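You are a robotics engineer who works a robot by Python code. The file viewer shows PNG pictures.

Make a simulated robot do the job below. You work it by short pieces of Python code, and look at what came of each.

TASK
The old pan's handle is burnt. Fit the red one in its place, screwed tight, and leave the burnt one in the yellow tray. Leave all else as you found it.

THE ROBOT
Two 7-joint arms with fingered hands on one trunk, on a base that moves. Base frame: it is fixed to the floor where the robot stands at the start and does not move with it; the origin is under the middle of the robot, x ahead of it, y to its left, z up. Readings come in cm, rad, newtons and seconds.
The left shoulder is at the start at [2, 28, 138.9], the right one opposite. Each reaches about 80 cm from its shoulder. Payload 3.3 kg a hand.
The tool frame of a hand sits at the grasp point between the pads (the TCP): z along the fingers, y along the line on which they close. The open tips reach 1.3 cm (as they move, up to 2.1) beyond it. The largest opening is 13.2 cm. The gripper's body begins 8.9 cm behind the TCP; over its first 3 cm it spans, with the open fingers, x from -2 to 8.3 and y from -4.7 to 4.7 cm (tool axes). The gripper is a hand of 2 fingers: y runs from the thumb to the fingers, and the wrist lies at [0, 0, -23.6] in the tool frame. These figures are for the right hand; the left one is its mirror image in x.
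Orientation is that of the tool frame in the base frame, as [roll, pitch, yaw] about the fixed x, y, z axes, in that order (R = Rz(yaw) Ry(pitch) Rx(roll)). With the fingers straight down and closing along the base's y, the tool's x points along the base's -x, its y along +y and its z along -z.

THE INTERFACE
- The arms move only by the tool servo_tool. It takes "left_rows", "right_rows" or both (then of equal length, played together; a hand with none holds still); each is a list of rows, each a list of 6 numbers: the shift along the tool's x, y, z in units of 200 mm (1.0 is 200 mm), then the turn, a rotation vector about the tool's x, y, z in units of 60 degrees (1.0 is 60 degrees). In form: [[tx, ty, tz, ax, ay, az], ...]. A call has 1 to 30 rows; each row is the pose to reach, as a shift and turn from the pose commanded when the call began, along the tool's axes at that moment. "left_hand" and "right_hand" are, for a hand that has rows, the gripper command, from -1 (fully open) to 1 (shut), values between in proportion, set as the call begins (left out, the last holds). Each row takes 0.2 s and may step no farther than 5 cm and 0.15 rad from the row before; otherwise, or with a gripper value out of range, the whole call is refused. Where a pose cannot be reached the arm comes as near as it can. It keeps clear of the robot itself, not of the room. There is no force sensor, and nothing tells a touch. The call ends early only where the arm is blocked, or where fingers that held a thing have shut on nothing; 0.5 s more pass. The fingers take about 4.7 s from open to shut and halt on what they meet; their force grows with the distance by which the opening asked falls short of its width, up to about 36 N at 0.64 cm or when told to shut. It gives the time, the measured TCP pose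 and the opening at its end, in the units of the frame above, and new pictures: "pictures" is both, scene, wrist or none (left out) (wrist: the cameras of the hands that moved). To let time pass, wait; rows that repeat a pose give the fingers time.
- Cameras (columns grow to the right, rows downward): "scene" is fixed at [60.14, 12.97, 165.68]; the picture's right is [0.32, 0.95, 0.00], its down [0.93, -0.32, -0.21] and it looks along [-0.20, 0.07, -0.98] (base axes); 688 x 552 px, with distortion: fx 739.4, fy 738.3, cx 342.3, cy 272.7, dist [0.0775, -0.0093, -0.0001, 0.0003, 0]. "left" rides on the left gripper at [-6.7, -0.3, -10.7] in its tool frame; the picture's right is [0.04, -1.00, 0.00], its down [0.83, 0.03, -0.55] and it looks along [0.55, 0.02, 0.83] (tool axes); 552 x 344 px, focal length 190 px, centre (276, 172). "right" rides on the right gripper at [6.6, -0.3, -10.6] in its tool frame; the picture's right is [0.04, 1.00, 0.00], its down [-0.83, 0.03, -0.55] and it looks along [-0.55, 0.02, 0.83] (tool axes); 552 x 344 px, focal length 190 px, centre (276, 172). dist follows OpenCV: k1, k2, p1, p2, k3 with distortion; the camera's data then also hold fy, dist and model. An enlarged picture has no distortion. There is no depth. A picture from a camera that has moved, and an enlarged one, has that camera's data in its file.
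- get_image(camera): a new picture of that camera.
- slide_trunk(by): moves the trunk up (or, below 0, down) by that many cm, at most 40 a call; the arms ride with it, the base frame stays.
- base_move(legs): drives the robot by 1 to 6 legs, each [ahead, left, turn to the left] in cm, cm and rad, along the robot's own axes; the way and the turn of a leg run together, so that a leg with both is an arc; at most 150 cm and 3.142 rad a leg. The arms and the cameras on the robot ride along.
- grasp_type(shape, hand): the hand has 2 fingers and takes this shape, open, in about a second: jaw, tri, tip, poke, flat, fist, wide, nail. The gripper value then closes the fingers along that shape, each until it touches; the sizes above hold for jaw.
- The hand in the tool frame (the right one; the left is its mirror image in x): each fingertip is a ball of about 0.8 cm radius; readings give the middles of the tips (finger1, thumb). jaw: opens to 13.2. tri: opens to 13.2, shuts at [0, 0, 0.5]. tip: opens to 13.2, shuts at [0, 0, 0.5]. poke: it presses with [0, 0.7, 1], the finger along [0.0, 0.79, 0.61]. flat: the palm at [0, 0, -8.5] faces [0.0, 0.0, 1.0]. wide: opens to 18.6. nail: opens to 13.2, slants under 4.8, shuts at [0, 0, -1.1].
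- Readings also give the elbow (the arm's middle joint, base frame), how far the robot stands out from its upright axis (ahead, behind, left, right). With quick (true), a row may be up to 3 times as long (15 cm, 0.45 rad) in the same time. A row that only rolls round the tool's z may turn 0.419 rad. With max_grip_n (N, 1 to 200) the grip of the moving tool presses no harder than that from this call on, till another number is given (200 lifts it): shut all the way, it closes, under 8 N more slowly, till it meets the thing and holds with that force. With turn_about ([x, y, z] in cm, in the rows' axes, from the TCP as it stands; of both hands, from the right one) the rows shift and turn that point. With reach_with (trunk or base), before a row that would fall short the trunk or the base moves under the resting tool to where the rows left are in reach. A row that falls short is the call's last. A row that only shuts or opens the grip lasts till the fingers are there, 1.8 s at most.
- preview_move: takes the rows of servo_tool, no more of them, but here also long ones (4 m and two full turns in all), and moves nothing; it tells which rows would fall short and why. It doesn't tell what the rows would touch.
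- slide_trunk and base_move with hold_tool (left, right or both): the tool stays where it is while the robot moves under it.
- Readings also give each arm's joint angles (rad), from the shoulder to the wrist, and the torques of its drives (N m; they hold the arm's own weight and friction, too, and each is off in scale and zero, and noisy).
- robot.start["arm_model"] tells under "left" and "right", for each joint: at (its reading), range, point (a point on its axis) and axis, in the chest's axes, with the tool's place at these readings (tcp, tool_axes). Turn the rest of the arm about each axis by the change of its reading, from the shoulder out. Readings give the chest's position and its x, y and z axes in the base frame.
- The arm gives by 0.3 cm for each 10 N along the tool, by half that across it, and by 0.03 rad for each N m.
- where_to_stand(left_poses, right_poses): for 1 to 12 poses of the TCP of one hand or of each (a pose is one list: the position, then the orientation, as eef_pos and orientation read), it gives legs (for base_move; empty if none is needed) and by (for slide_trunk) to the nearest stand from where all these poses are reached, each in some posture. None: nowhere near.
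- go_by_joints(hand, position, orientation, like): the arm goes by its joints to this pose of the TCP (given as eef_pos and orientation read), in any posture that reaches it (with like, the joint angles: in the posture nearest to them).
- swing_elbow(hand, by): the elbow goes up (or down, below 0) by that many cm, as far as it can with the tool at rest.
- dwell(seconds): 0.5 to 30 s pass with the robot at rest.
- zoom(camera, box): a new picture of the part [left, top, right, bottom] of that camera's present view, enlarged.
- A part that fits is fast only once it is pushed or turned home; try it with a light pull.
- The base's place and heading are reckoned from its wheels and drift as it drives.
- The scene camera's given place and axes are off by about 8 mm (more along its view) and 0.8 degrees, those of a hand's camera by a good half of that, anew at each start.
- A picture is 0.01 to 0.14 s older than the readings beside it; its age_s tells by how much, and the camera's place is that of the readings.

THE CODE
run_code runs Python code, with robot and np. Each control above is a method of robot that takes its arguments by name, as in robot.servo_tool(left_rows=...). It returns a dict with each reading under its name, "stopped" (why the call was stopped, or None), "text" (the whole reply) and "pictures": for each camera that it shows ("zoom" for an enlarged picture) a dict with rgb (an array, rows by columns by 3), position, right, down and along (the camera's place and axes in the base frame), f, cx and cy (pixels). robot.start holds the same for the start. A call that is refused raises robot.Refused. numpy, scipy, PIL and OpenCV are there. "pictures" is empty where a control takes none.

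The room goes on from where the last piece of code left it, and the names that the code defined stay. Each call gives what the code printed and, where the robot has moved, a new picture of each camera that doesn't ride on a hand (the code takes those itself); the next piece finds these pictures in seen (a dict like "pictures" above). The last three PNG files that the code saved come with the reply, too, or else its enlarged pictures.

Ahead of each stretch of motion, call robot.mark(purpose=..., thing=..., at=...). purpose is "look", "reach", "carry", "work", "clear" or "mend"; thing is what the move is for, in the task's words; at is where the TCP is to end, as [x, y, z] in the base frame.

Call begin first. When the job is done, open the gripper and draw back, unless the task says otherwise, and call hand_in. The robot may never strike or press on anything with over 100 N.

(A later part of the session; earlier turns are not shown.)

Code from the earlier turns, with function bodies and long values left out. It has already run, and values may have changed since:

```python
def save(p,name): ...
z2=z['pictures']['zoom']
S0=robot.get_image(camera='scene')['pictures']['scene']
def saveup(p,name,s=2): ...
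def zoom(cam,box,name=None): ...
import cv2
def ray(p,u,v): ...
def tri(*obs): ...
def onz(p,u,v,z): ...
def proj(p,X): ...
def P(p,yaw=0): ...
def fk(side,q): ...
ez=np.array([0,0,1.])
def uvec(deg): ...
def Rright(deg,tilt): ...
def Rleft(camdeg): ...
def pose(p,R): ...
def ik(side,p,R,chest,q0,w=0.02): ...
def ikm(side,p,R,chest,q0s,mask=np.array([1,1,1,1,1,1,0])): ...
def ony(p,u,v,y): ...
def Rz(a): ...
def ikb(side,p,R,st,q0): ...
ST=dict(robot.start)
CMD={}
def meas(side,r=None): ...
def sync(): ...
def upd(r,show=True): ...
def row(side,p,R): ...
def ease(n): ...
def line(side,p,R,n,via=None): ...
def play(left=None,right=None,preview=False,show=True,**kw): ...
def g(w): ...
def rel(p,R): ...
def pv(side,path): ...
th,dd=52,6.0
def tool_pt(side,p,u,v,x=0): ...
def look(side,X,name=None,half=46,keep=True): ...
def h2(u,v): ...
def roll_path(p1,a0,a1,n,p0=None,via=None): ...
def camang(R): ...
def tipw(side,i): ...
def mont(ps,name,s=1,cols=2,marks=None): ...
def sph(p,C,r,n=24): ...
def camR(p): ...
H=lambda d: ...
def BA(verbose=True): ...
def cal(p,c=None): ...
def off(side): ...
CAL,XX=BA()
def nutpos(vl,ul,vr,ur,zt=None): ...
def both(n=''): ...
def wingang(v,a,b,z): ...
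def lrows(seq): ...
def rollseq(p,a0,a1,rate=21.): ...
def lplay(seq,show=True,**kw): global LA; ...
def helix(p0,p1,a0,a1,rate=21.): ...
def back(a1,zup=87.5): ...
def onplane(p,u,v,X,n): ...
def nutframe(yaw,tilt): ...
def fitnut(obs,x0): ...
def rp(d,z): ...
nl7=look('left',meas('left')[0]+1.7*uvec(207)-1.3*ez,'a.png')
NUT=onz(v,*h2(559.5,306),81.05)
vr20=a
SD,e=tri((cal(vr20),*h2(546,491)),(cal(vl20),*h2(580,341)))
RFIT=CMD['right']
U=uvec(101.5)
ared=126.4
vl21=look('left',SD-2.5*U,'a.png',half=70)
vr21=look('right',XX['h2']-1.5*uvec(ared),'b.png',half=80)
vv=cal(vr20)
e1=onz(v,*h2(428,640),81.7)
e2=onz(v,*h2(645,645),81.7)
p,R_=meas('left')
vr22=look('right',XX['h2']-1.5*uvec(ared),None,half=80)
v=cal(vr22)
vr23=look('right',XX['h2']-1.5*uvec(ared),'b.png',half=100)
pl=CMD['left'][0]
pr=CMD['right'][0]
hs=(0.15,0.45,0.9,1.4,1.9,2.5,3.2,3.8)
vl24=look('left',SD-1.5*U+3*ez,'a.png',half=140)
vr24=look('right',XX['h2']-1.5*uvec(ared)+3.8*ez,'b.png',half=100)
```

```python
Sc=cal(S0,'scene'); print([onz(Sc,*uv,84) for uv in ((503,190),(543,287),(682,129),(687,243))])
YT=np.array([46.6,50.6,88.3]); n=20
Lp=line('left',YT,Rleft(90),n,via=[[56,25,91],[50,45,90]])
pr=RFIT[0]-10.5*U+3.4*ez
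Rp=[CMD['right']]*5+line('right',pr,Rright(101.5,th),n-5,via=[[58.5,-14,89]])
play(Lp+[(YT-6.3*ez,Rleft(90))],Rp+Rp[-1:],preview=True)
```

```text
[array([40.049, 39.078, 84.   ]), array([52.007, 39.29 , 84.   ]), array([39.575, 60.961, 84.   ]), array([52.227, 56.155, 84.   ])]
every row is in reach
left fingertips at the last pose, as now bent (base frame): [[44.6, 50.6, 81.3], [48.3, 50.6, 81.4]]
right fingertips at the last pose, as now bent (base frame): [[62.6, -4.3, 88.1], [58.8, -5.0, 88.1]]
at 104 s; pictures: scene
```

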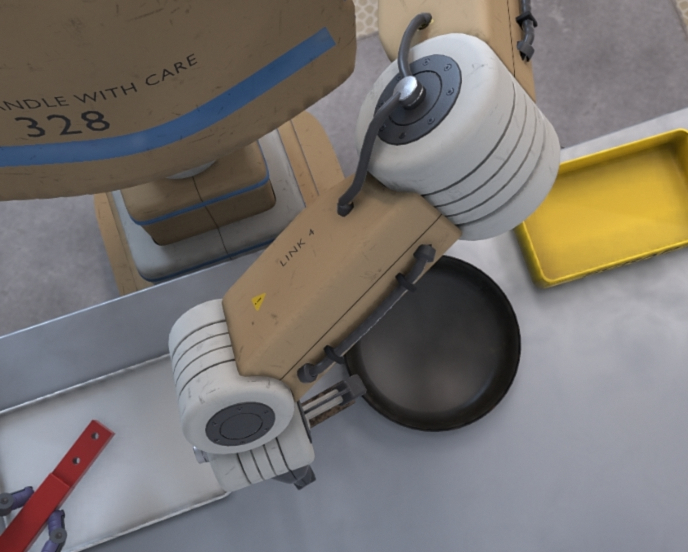

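```python
YT=np.array([46.2,50.5,88.0]); Lp=line('left',YT,Rleft(90),n,via=[[56,25,91],[50,45,90]])
robot.mark(purpose='carry',thing='burnt handle to the yellow tray, red handle to the pan',at=[46.2,50.5,82])
r=play(Lp,Rp); LA=90.
L25=robot.get_image(camera='left')['pictures']['left']; saveup(L25,'l.png')
vr25=look('right',SD+0.5*U-1*ez,'b.png'); vr25h=look('right',meas('right')[0]+7.8*U+0.2*ez); S25=zoom('scene',[262,368,377,460],'c.png'); print(off('left'),off('right'))
```

```text
t 109.2 stopped None
  left [46.15, 50.39, 87.74] [-3.139, 0.0, -1.567] gap 2.22 [[-0.05, 1.98, 0.49], [-0.02, -1.72, 0.37]] 
     q [2.374, 1.253, -2.396, 2.128, -1.379, 0.136, -0.801] tq [6.74, -7.12, 4.97, -1.73, 0.01, 0.09, -0.08]
  right [60.47, -5.08, 88.37] [-3.141, -0.909, 1.77] gap 2.52 [[-0.02, 2.09, 0.39], [0.04, -1.74, 0.37]] 
     q [1.351, 0.684, -1.398, 1.421, -1.037, 0.569, 2.218] tq [14.88, 0.37, 4.33, 1.79, 0.61, 0.75, -0.08]
[-0.05 -0.11 -0.26] [-0.036 -0.024 -0.05 ]
at 109 s; pictures: scene, l.png, b.png, c.png
```

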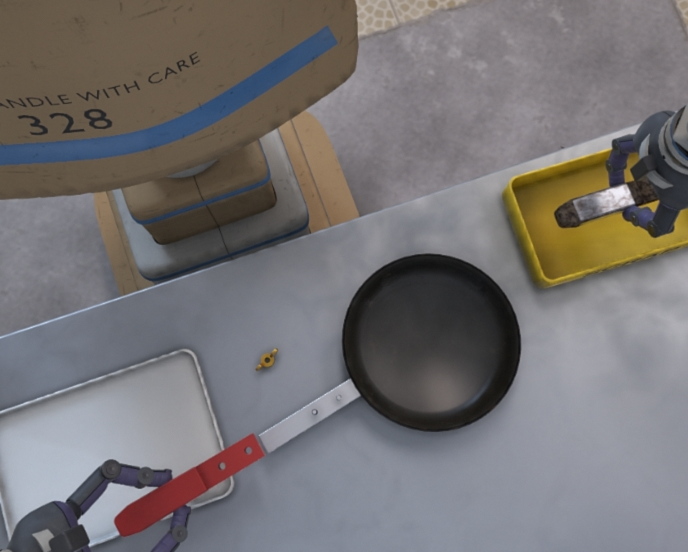

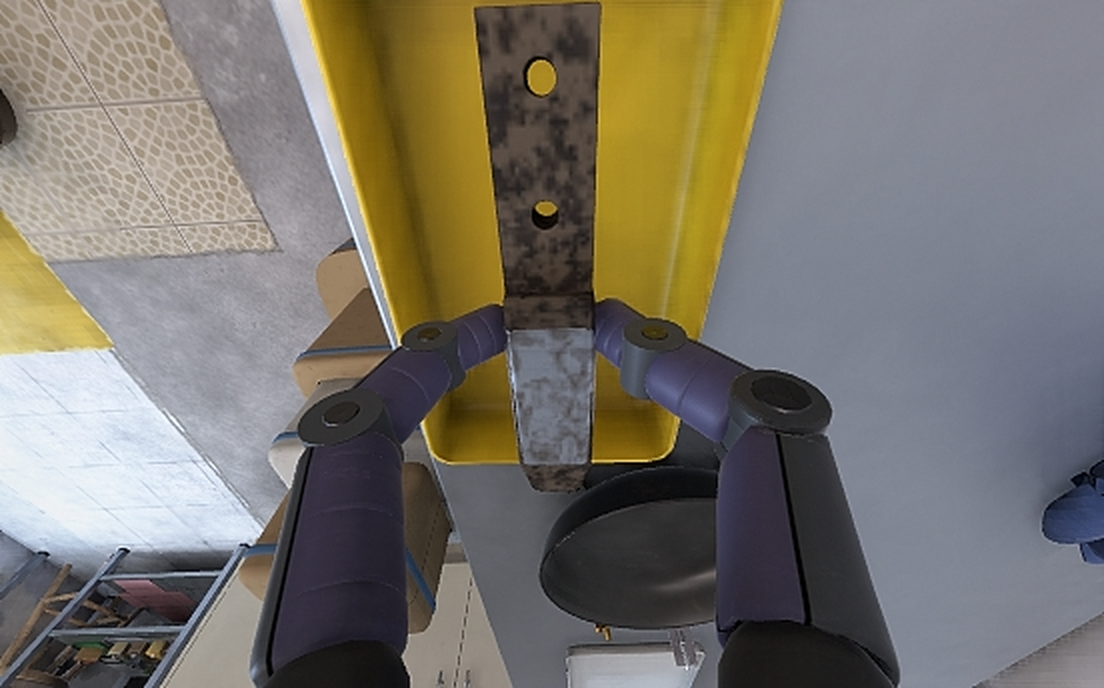

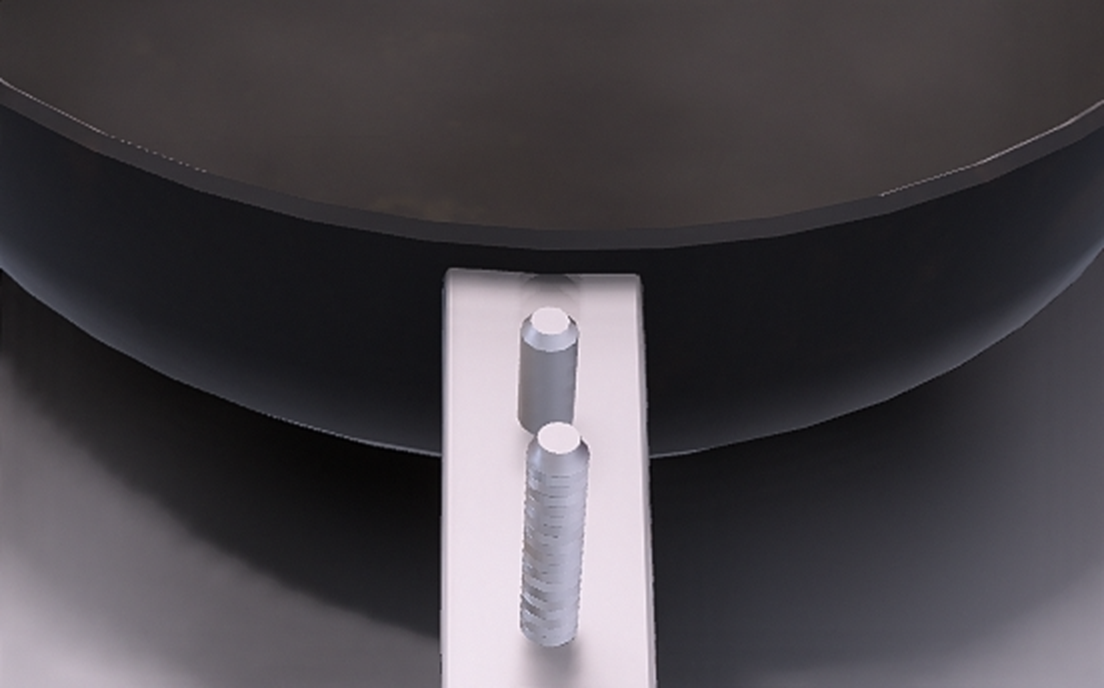

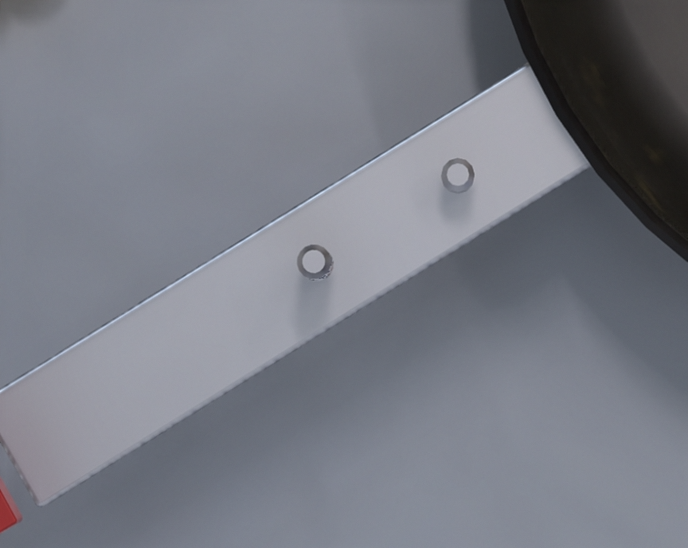

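```python
S25c=cal(S25,'scene')
ST_,e=tri((S25c,313.5,261),(cal(vr25),*h2(558.5,438))); PT_,e2=tri((S25c,457.5,174.5),(cal(vr25),*h2(549,321))); print(ST_,e,PT_,e2)
SS=onz(S25c,313.5,261,85.85); PS=onz(S25c,457.5,174.5,84.85); d=PS-SS; AT=np.degrees(np.arctan2(d[1],d[0])); print(SS,PS,AT,np.linalg.norm(d[:2]))
print('stud base', onplane(cal(vr25),*h2(549,646),ST_-0.3*U,U))
S25h=zoom('scene',[175,410,290,502],'a.png'); saveup(vr25h,'b.png'); S25n=zoom('scene',[210,315,325,407],'c.png')
v=cal(L25,'left'); print([onz(v,*h2(*uv),84) for uv in ((306,0),(775,0),(400,350),(700,350),(480,462))])
```

```text
[57.182 11.056 85.731] [0.04, 0.04] [56.502 13.94  84.724] [0.04, 0.04]
[57.226 11.065 85.85 ] [56.544 13.944 84.85 ] 103.33965285693155 2.9590537519932476
stud base [57.207 10.755 83.795]
[array([39.516, 59.258, 84.   ]), array([52.417, 58.701, 84.   ]), array([38.971, 47.577, 84.   ]), array([52.371, 46.938, 84.   ]), array([41.392, 39.854, 84.   ])]
at 109 s; pictures: a.png, b.png, c.png
```

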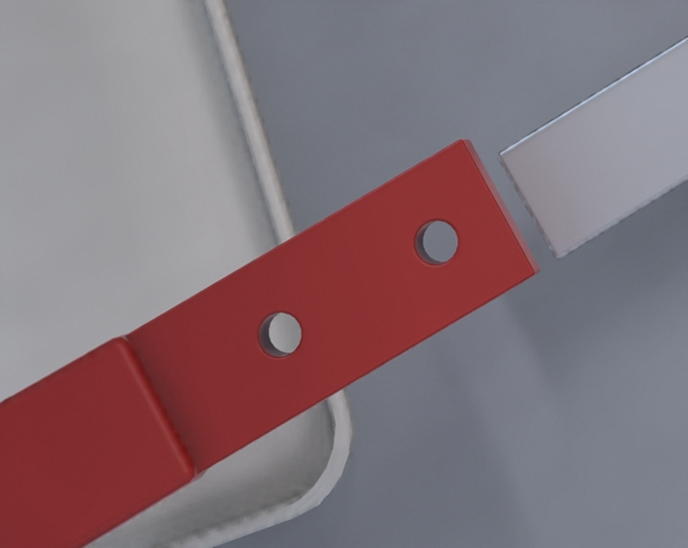

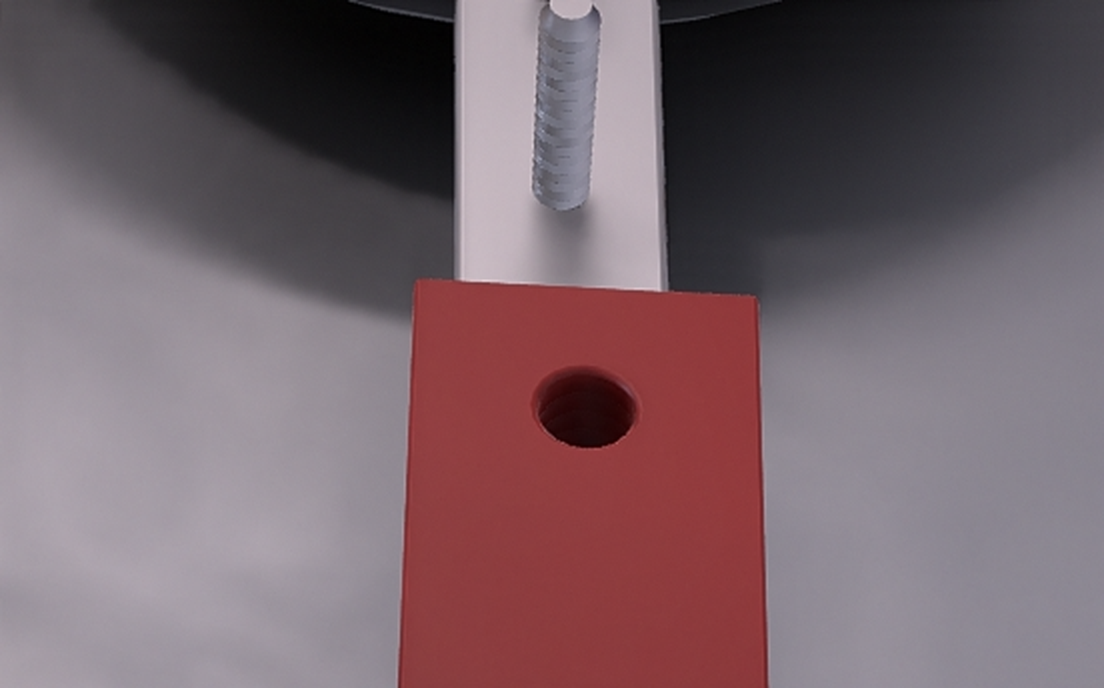

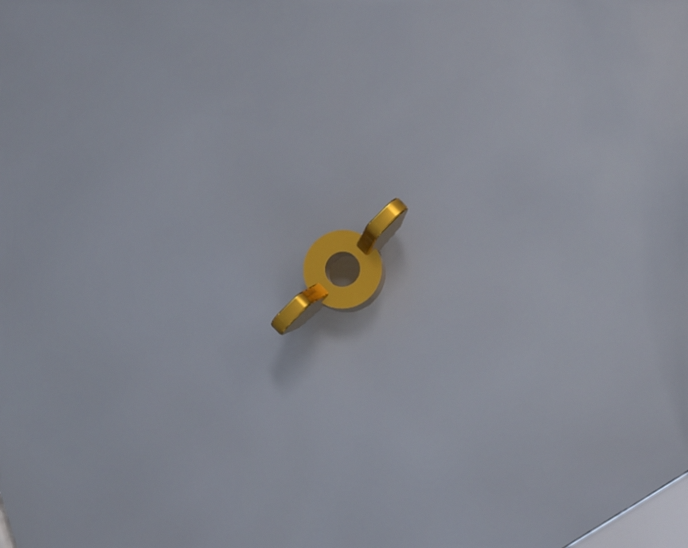

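```python
Sh=cal(S25h,'scene')
vfull=look('right',meas('right')[0]+4.6*U+0.2*ez,'a.png',half=100)
def dark_center(p,uv,r=22):
    # centre of a hole in the red top, by an ellipse through its edge
    im=cv2.GaussianBlur(p['rgb'][:,:,0].astype(np.float32),(0,0),0.8); u,v=map(int,uv)
    sub=im[v-r:v+r,u-r:u+r]; m=(sub<0.8*np.percentile(sub,85)).astype(np.uint8)
    c=max(cv2.findContours(m,cv2.RETR_EXTERNAL,cv2.CHAIN_APPROX_NONE)[0],key=len); e=cv2.fitEllipse(c)
    return (e[0][0]+u-r,e[0][1]+v-r)
H1,e=tri((Sh,435.5,242),(cal(vr25h),*h2(586,406))); print(H1,e)
H2=onz(Sh,280,334.5,H1[2]); vf=cal(vfull)
u1=dark_center(vf,proj(vf,H1)); u2=dark_center(vf,proj(vf,H2)); print(u1,u2,proj(vf,H1),proj(vf,H2))
H1b,e1=tri((Sh,435.5,242),(vf,*u1)); H2b,e2=tri((Sh,280,334.5),(vf,*u2)); d=H1b-H2b; print(H1b,H2b,e1,e2,np.linalg.norm(d),np.degrees(np.arctan2(d[1],d[0])))
# in-hand drift since it lay in the tray
for v_,a_,b_ in ((vr22,h2(553,118),h2(550,314)),(vr23,h2(546,164),h2(545,322)),(vr24,h2(535,169),h2(534,325)),(vfull,u1,u2)):
    print([np.round((np.array(dark_center(v_,q))-[v_['cx'],v_['cy']])/v_['f'],4) for q in (a_,b_)])
print('nut',onz(cal(S25n,'scene'),342.5,269,81.0),NUT,tri((cal(S25n,'scene'),342.5,269),(cal(nl7),*h2(559.5,306)),(cal(vl24),*h2(227,244))))
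```

```text
[58.792  3.654 88.425] [0.06, 0.06]
(285.87145233154297, 91.56328964233398) (285.482458114624, 168.98934745788574) [288.369  91.56 ] [290.836 170.731]
[58.783  3.652 88.414] [59.404  0.766 88.466] [0.07, 0.07] [0.08, 0.08] 2.9523168463811484 102.15334728313718
[array([ 0.031, -0.52 ]), array([ 0.029, -0.37 ])]
[array([ 0.025, -0.518]), array([ 0.024, -0.369])]
[array([ 0.024, -0.515]), array([ 0.024, -0.366])]
[array([ 0.024, -0.514]), array([ 0.024, -0.366])]
nut [49.952  7.625 81.   ] [49.932  7.606 81.05 ] (array([49.929,  7.646, 81.001]), [0.03, 0.04, 0.07])
at 109 s; pictures: a.png
```

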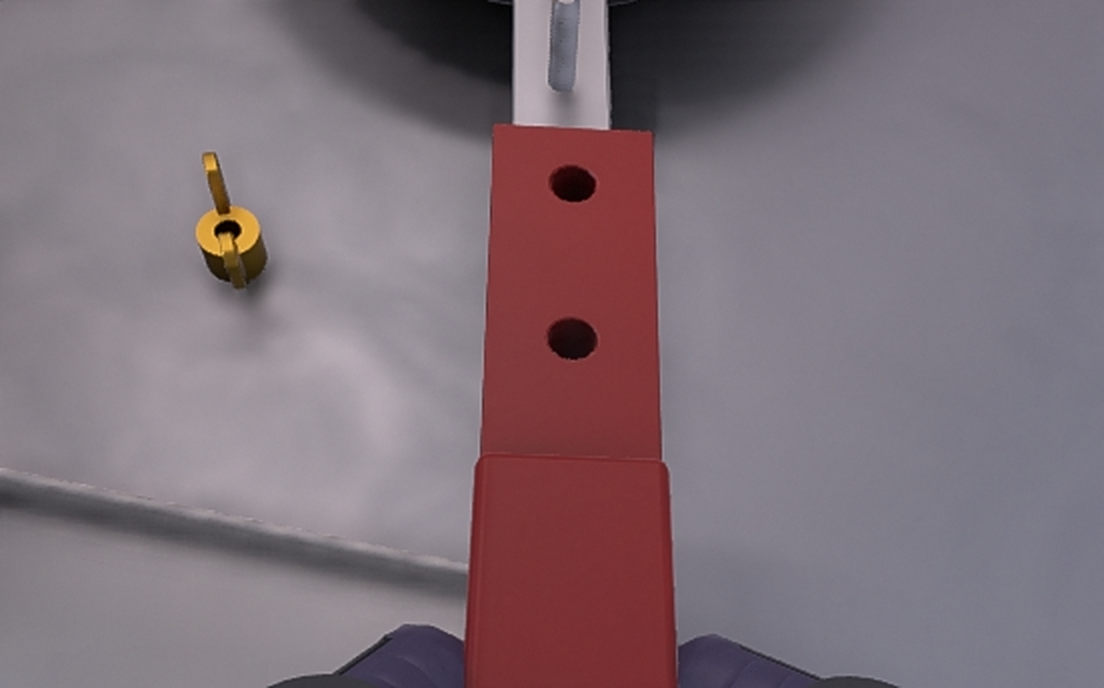

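```python
pm,Rm=meas('right'); h2tool=Rm.T@(H2b-pm); print(h2tool)
Rn=Rright(102.7,52.6); Rc=CMD['right'][1]
pr=CMD['right'][0]+(np.array([57.19,11.06,87.58])-H2b)-(Rn-Rc)@h2tool
n=11
Lp=line('left',np.array([45.95,50.5,81.95]),Rleft(89.5),n); Rp=line('right',pr,Rn,n,via=[pr-3*U+1.0*ez])
robot.mark(purpose='carry',thing='burnt handle into the yellow tray, red handle over the stud',at=[45.9,50.4,81.7])
r=play(Lp,Rp); LA=89.5
saveup(robot.get_image(camera='left')['pictures']['left'],'l.png')
S26=zoom('scene',[262,368,377,460],'c.png'); vr26=look('right',SD+1.5*U+1.5*ez,'b.png'); print(off('left'),off('right'))
```

```text
[3.727 0.115 4.628]
t 111.9 stopped None
  left [45.8, 50.46, 81.86] [3.141, -0.002, -1.576] gap 2.22 [[-0.05, 1.98, 0.49], [-0.02, -1.72, 0.37]] 
     q [2.068, 1.272, -2.299, 2.075, -1.255, -0.023, -0.852] tq [7.13, -3.96, 4.69, -0.25, 0.09, -0.05, -0.05]
  right [58.37, 5.36, 87.41] [3.136, -0.919, 1.792] gap 2.52 [[-0.02, 2.09, 0.39], [0.04, -1.74, 0.37]] 
     q [1.274, 0.468, -1.349, 1.457, -0.962, 0.372, 2.361] tq [14.45, -0.04, 4.62, 2.37, 0.76, 0.75, -0.15]
[-0.15 -0.04 -0.09] [-0.044  0.097 -0.062]
at 112 s; pictures: scene, l.png, c.png, b.png
```

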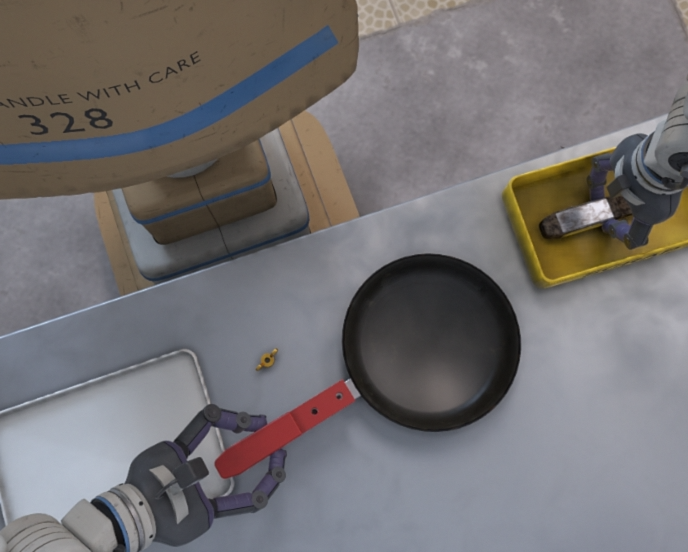

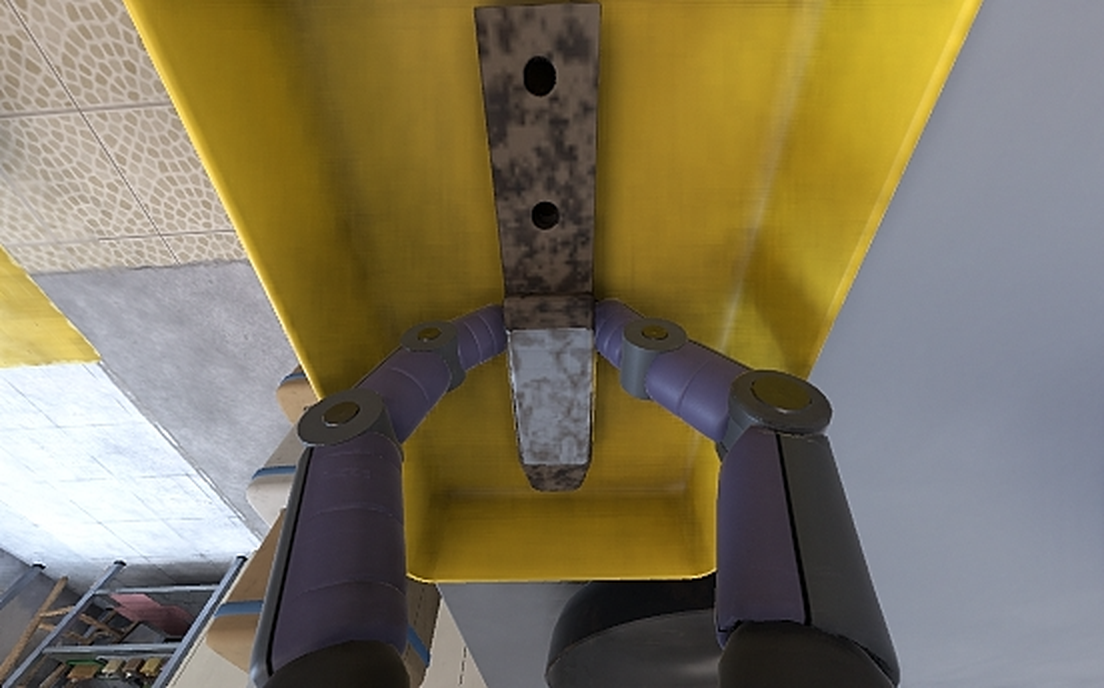

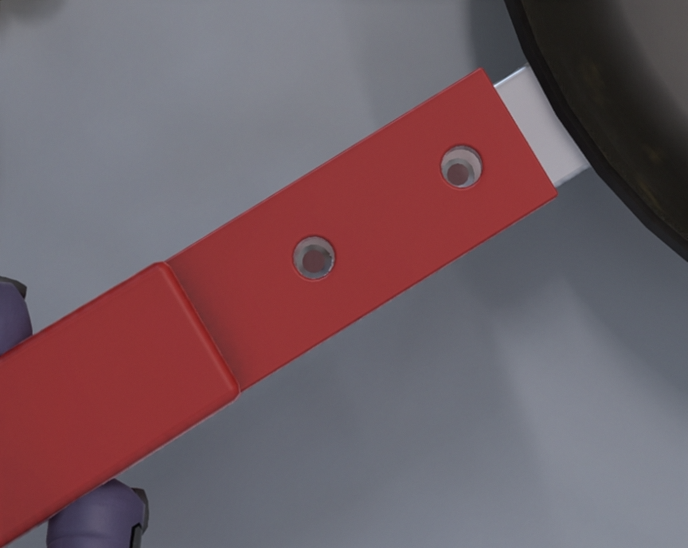

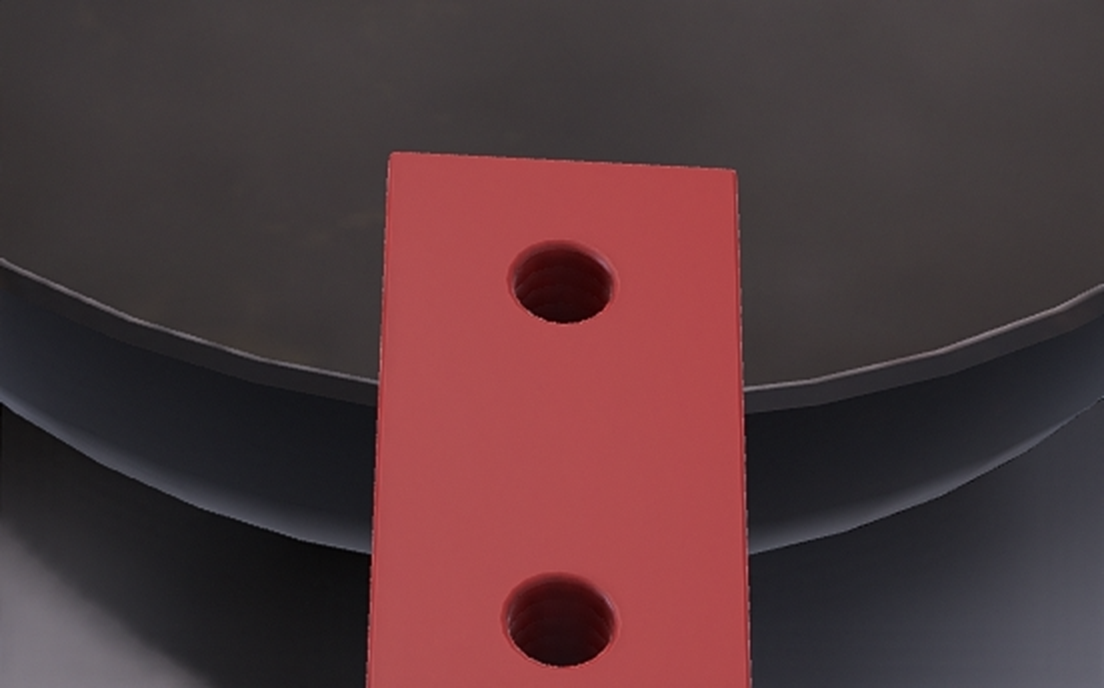

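```python
Sx=cal(S26,'scene'); e2_=SS-onz(Sx,314,257,87.62); e1_=PS-onz(Sx,461.5,166,87.62); print(e2_,e1_)
c=np.r_[(0.7*e2_+0.3*e1_)[:2],0]
assert np.linalg.norm(c)<0.2
pr=CMD['right'][0]; pl=CMD['left'][0]
hs=(0.1,0.3,0.55,0.85,1.15,1.45,1.75,2.0,2.2,2.33)
robot.mark(purpose='carry',thing='red handle onto the stud and pin',at=[58.4,5.3,85.1])
r=play([(pl-min(h,0.18)*ez,CMD['left'][1]) for h in hs],[(pr+c-h*ez,CMD['right'][1]) for h in hs])
S27=zoom('scene',[262,368,377,460],'c.png'); vr27=look('right',[57.5,11.5,85.4],'b.png'); saveup(robot.get_image(camera='left')['pictures']['left'],'l.png')
```

```text
[ 0.002 -0.07  -1.77 ] [ 0.    -0.074 -2.77 ]
t 114.1 stopped None
  left [45.96, 50.44, 81.69] [-3.14, -0.002, -1.576] gap 2.22 [[-0.05, 1.98, 0.49], [-0.02, -1.72, 0.37]] 
     q [2.065, 1.272, -2.299, 2.072, -1.251, -0.023, -0.855] tq [6.32, -4.09, 4.03, -0.56, -0.42, 0.01, -0.03]
  right [58.43, 5.23, 85.12] [3.136, -0.919, 1.793] gap 2.49 [[-0.03, 2.02, 0.4], [0.06, -1.72, 0.39]] 
     q [1.239, 0.452, -1.375, 1.4, -0.939, 0.377, 2.3] tq [14.87, -0.45, 4.35, 1.8, 0.85, 0.63, -0.03]
at 114 s; pictures: scene, c.png, b.png, l.png
```

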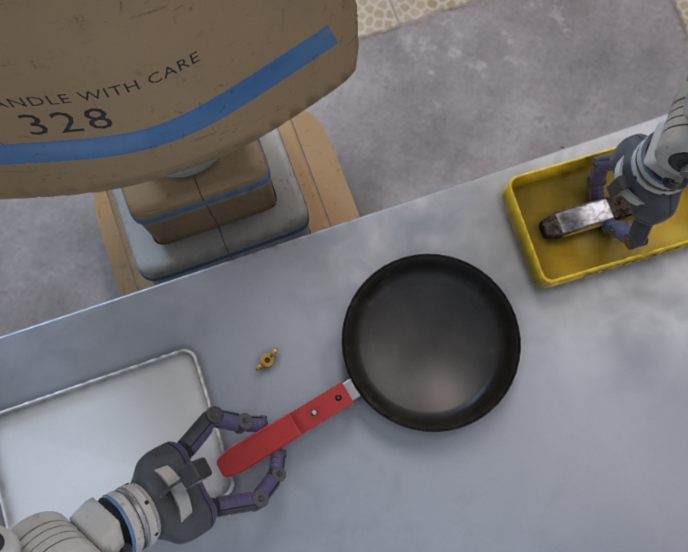

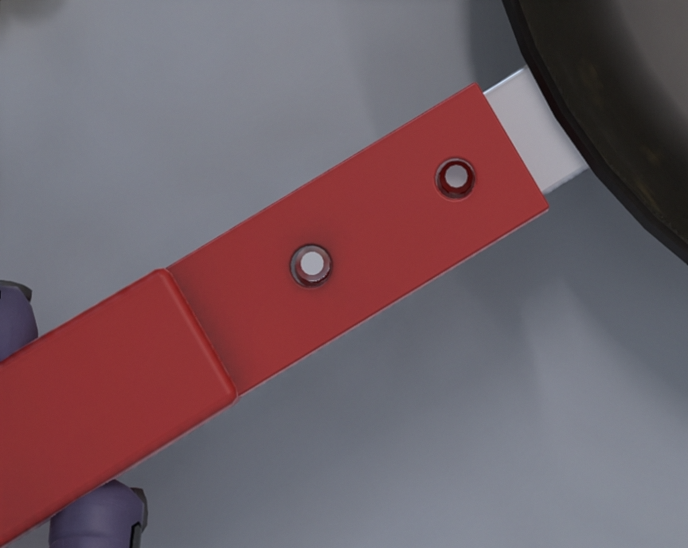

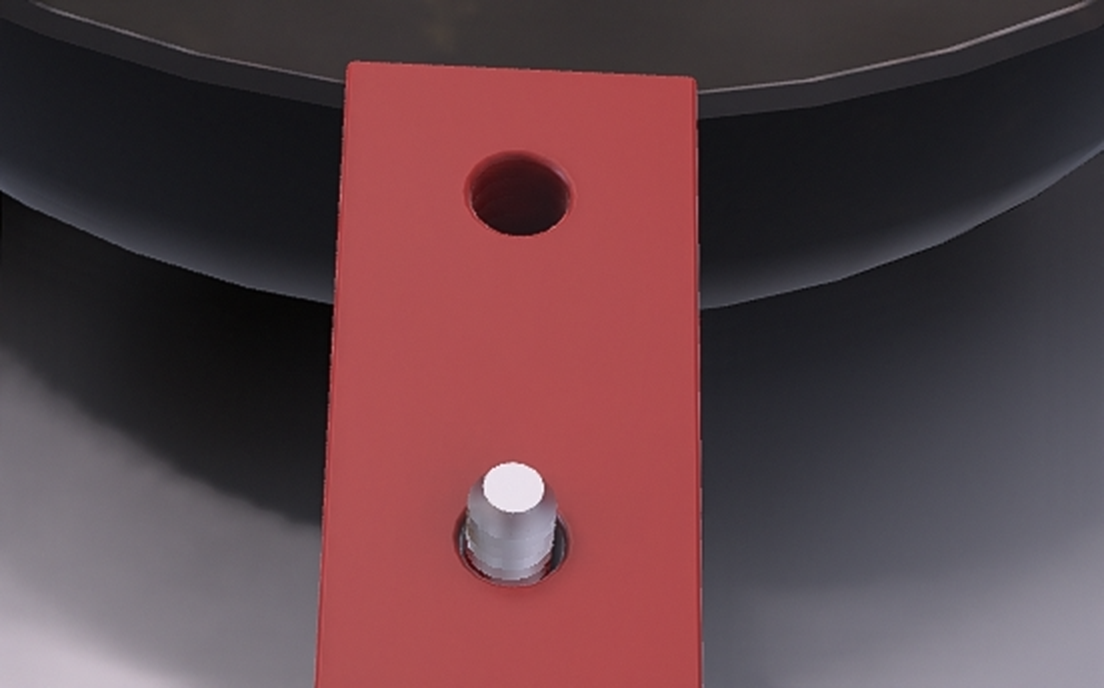

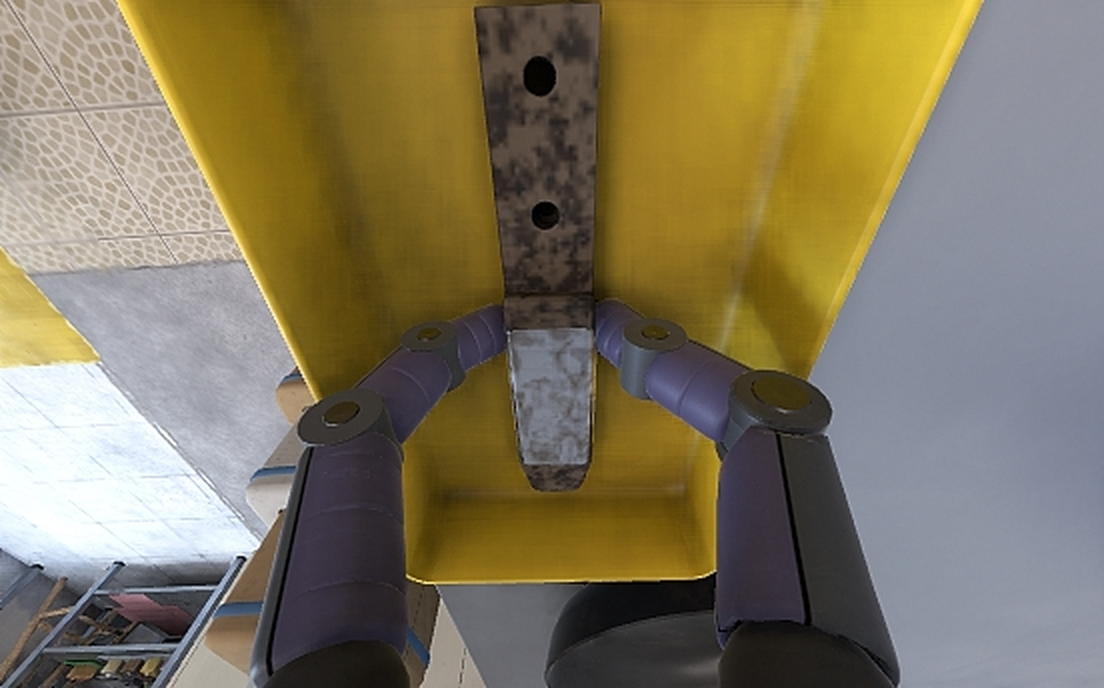

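```python
pl=CMD['left'][0]; Rl=CMD['left'][1]
Lp=[CMD['left']]*3+line('left',np.array([46.5,45,90.]),Rleft(93),7,via=[pl+7.5*ez])
Rp=line('right',CMD['right'][0]-0.07*ez,Rright(102.7,52.1),4); Rp+=Rp[-1:]*6
robot.mark(purpose='clear',thing='burnt handle in the yellow tray',at=[46.5,45,90])
r=play(Lp,Rp,left_hand=g(4.3)); LA=93.
robot.mark(purpose='reach',thing='wing nut',at=[49.9,7.6,80.5])
r=robot.grasp_type(shape='nail',hand='left'); upd(r,False)
Lp=line('left',np.array([49.88,7.58,83.6]),Rleft(117),18,via=[[47.5,25,91],[49.6,8,91]])
play(Lp,None,preview=True)
vr28=look('right',[57.5,11.5,85.4],'b.png'); saveup(robot.get_image(camera='left')['pictures']['left'],'l.png'); print(ST['left_fingertips'],ST['left_finger_gap'])
```

```text
t 116.5 stopped None
  left [46.48, 44.99, 90.07] [-3.138, -0.001, -1.522] gap 4.45 [[0.02, 2.96, 0.6], [0.03, -3.05, 0.39]] 
     q [2.274, 1.129, -2.192, 2.258, -1.393, 0.197, -0.485] tq [7.46, -4.54, 4.81, -1.48, 0.04, 0.02, -0.06]
  right [58.47, 5.18, 85.1] [-3.136, -0.911, 1.788] gap 2.48 [[-0.03, 2.02, 0.4], [0.06, -1.72, 0.39]] 
     q [1.246, 0.447, -1.379, 1.395, -0.949, 0.379, 2.306] tq [15.36, 0.26, 4.47, 2.16, 0.84, 0.61, -0.06]
every row is in reach
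left fingertips at the last pose, as now bent (base frame): [[43.5, 4.3, 82.9], [56.6, 11.0, 83.0]]
[[0.0, 7.33, 0.65], [0.03, -7.42, 0.51]] 13.13
at 117 s; pictures: scene, b.png, l.png
```

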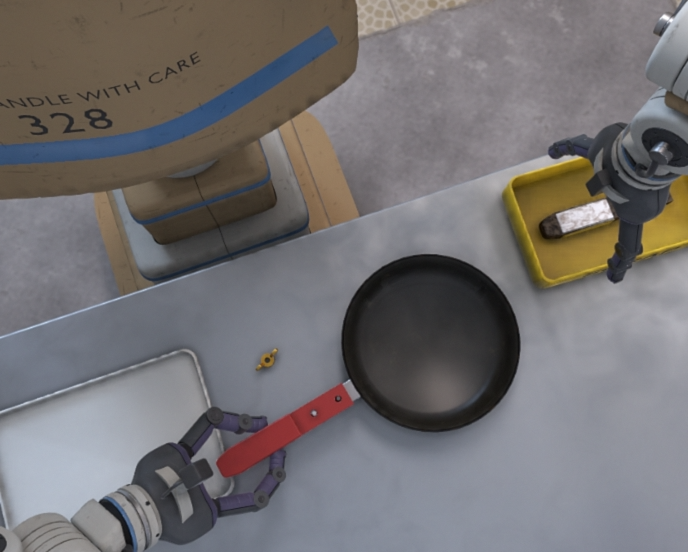

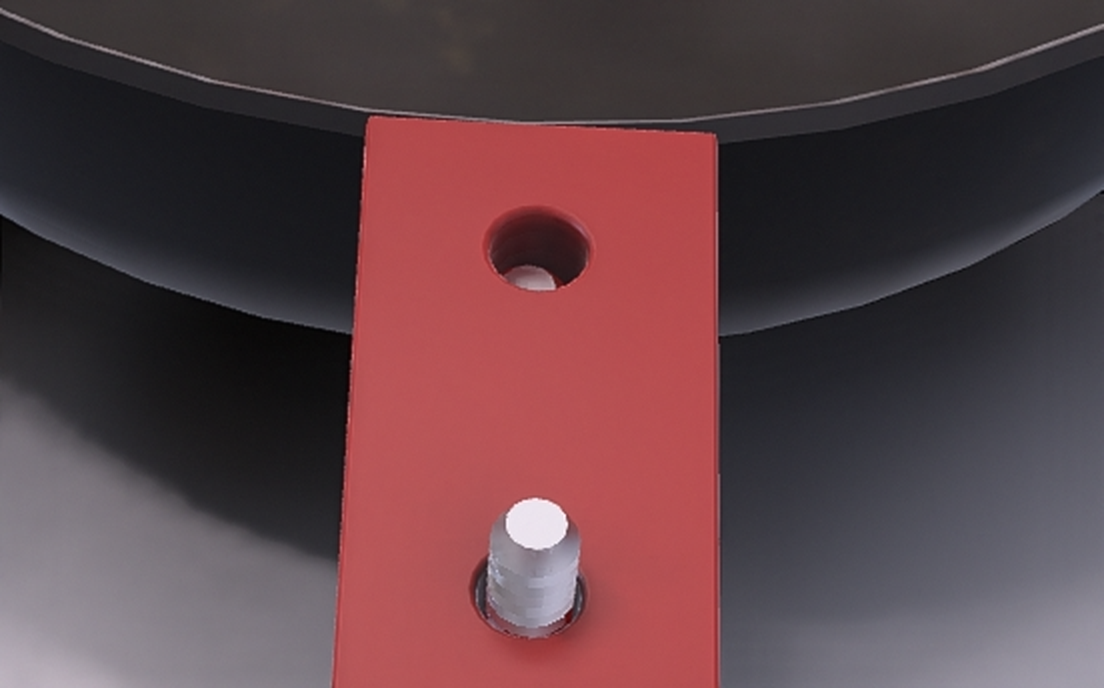

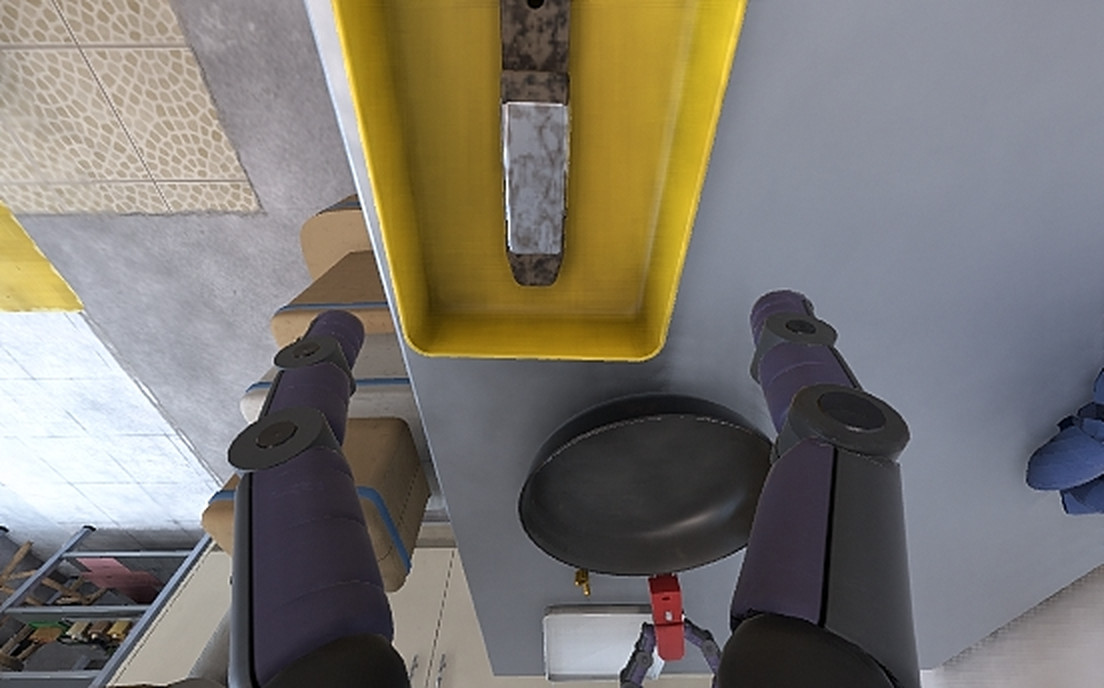

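```python
Lp=line('left',np.array([49.88,7.58,84.5]),Rleft(117),20,via=[[47.5,25,91],[49.6,8,91]])
r=play(Lp,None,left_hand=g(2.7)); LA=117.
vl29=look('left',[49.9,7.6,82.8],'a.png',half=60); L29=robot.get_image(camera='left')['pictures']['left']; saveup(L29,'l.png'); vr29=look('right',[50.5,8,84.5],'b.png',half=110); print(off('left'))
```

```text
t 122.3 stopped None
  left [50.04, 7.48, 84.52] [-3.14, -0.003, -1.102] gap 2.91 [[-0.02, 2.19, -1.14], [0.04, -2.16, -1.13]] 
     q [1.873, -0.168, -1.923, 1.667, -1.15, 0.216, 0.709] tq [10.85, 2.24, 4.93, -1.39, -0.04, -0.03, -0.09]
  right [58.53, 5.03, 84.94] [-3.138, -0.912, 1.788] gap 2.5 [[-0.03, 2.02, 0.4], [0.06, -1.72, 0.39]] 
     q [1.244, 0.447, -1.379, 1.396, -0.946, 0.375, 2.306] tq [14.89, -0.05, 4.34, 2.44, 0.66, 0.75, -0.01]
[ 0.16 -0.1   0.02]
at 122 s; pictures: scene, a.png, l.png, b.png
```

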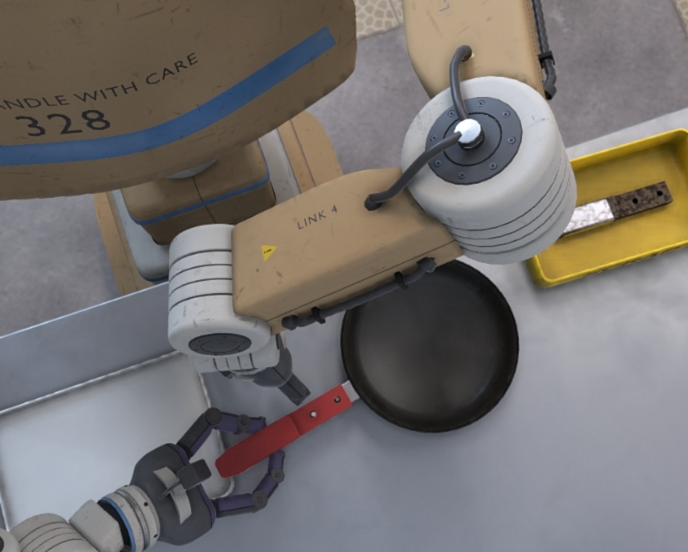

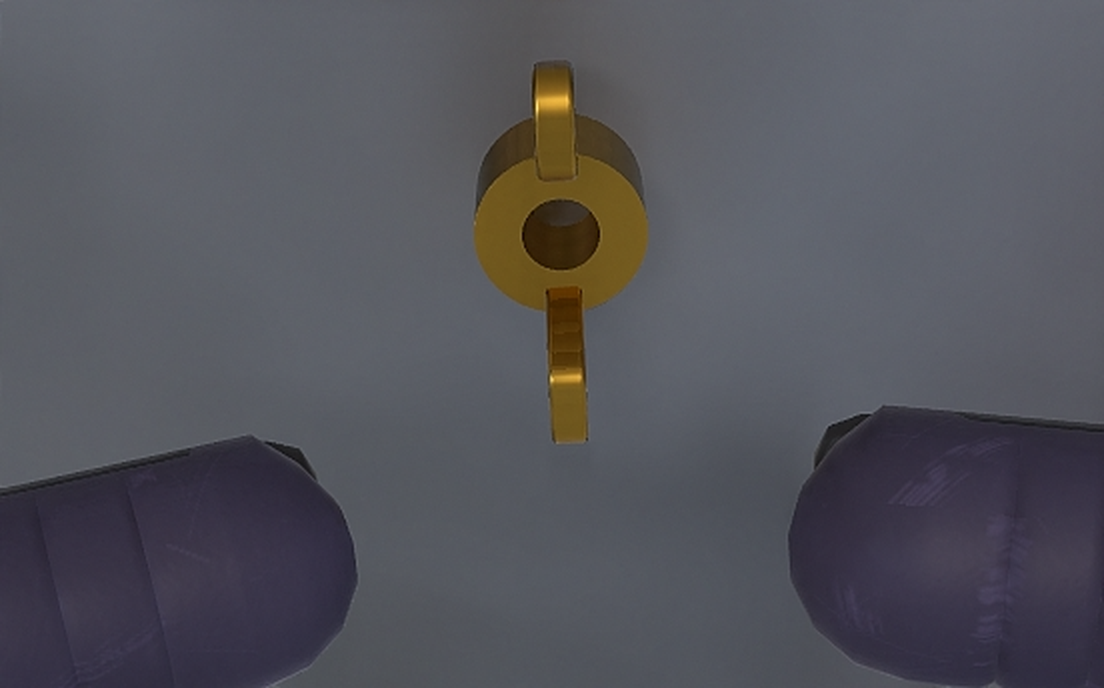

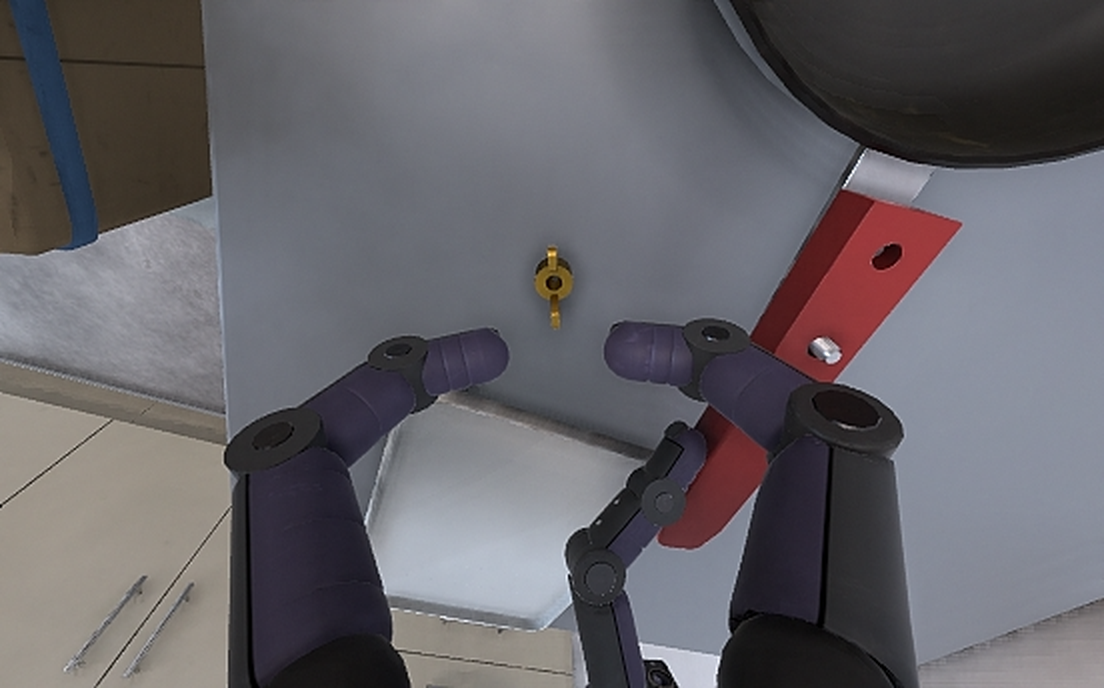

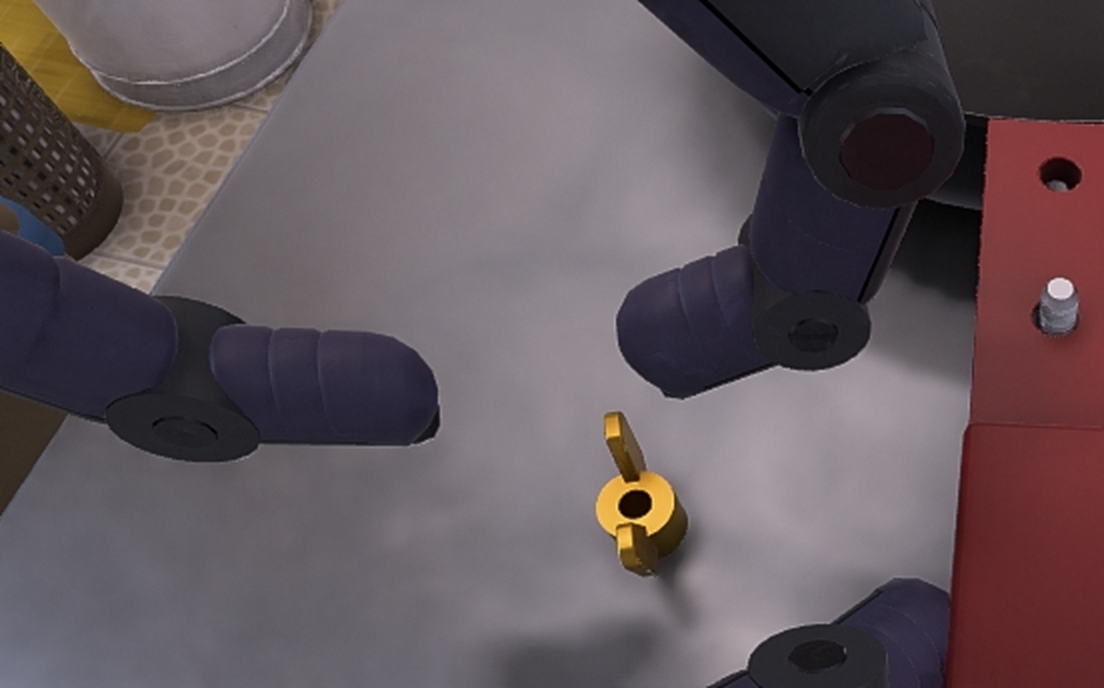

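```python
v=cal(vl29); p,R_=meas('left'); Y=onz(v,*h2(561,234),81.0); print('nut in tool',R_.T@(Y-p),Y,np.linalg.norm(onz(v,*h2(474,232),81.0)-onz(v,*h2(648,232),81.0)))
print(tri((v,*h2(561,234)),(cal(vr29),*h2(634,503))))
Lc=cal(L29,'left')
for uv,x_ in (((847,407),-1.45),((903,432),-1.4),((789,415),-1.4),((716,333),-1.05),((746,338),-1.0),((272,434),-1.3),((225,462),-1.25)): print(uv,tool_pt('left',Lc,*h2(*uv),x_))
for uv in ((873,199),(768,350)): print('handle edge',R_.T@(onz(Lc,*h2(*uv),85.15)-p))
for uv in ((865,147),(790,98),(735,20)): print('rim',R_.T@(onz(Lc,*h2(*uv),85.2)-p))
print(tri((Lc,*h2(828,353)),(cal(vr29),*h2(1061,290))))
```

```text
nut in tool [-0.21   0.107  3.519] [49.86   7.612 81.   ] 1.475482389910772
(array([49.836,  7.759, 81.275]), [0.05, 0.05])
(847, 407) [-1.45  -5.213 -4.999]
(903, 432) [-1.4   -5.795 -5.587]
(789, 415) [-1.4   -4.132 -5.1  ]
(716, 333) [-1.05  -4.086 -1.749]
(746, 338) [-1.   -4.78 -1.96]
(272, 434) [-1.3    5.485 -5.038]
(225, 462) [-1.25   5.991 -5.629]
handle edge [-3.97  -7.645 -0.63 ]
handle edge [ 0.376 -6.335 -0.619]
rim [-5.12  -6.952 -0.684]
rim [-6.117 -5.007 -0.69 ]
rim [-7.422 -3.582 -0.697]
(array([57.207, 10.926, 85.706]), [0.18, 0.18])
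at 122 s; pictures: none, as the robot has not moved
```

```python
p=CMD['left'][0]; tgt=np.array([p[0]-0.16,p[1]+0.12,79.97])
seq=[(np.r_[p[:2]+(tgt-p)[:2]*min(1,2*s),p[2]+(tgt-p)[2]*s],117+25*min(1,1.6*s)) for s in ease(10)]
r=lplay(seq,left_hand=g(2.4)); print(off('left'))
vl30=look('left',[49.9,7.6,80.8],'a.png'); vr30=look('right',[49.9,7.6,81],'b.png')
```

```text
t 124.6 stopped None
  left [49.94, 7.66, 79.81] [3.141, 0.004, -0.661] gap 2.23 [[0.02, 2.06, -1.06], [0.04, -2.08, -1.1]] 
     q [1.737, -0.185, -1.965, 1.6, -1.152, 0.112, 1.098] tq [10.93, 0.62, 4.79, -1.17, 0.02, 0.0, -0.03]
  right [58.53, 5.02, 84.95] [-3.138, -0.912, 1.788] gap 2.5 [[-0.03, 2.02, 0.4], [0.06, -1.72, 0.39]] 
     q [1.244, 0.447, -1.377, 1.398, -0.948, 0.375, 2.307] tq [15.06, -0.22, 4.32, 2.61, 0.66, 0.68, -0.08]
[ 0.22 -0.04 -0.16]
at 125 s; pictures: scene, a.png, b.png
```

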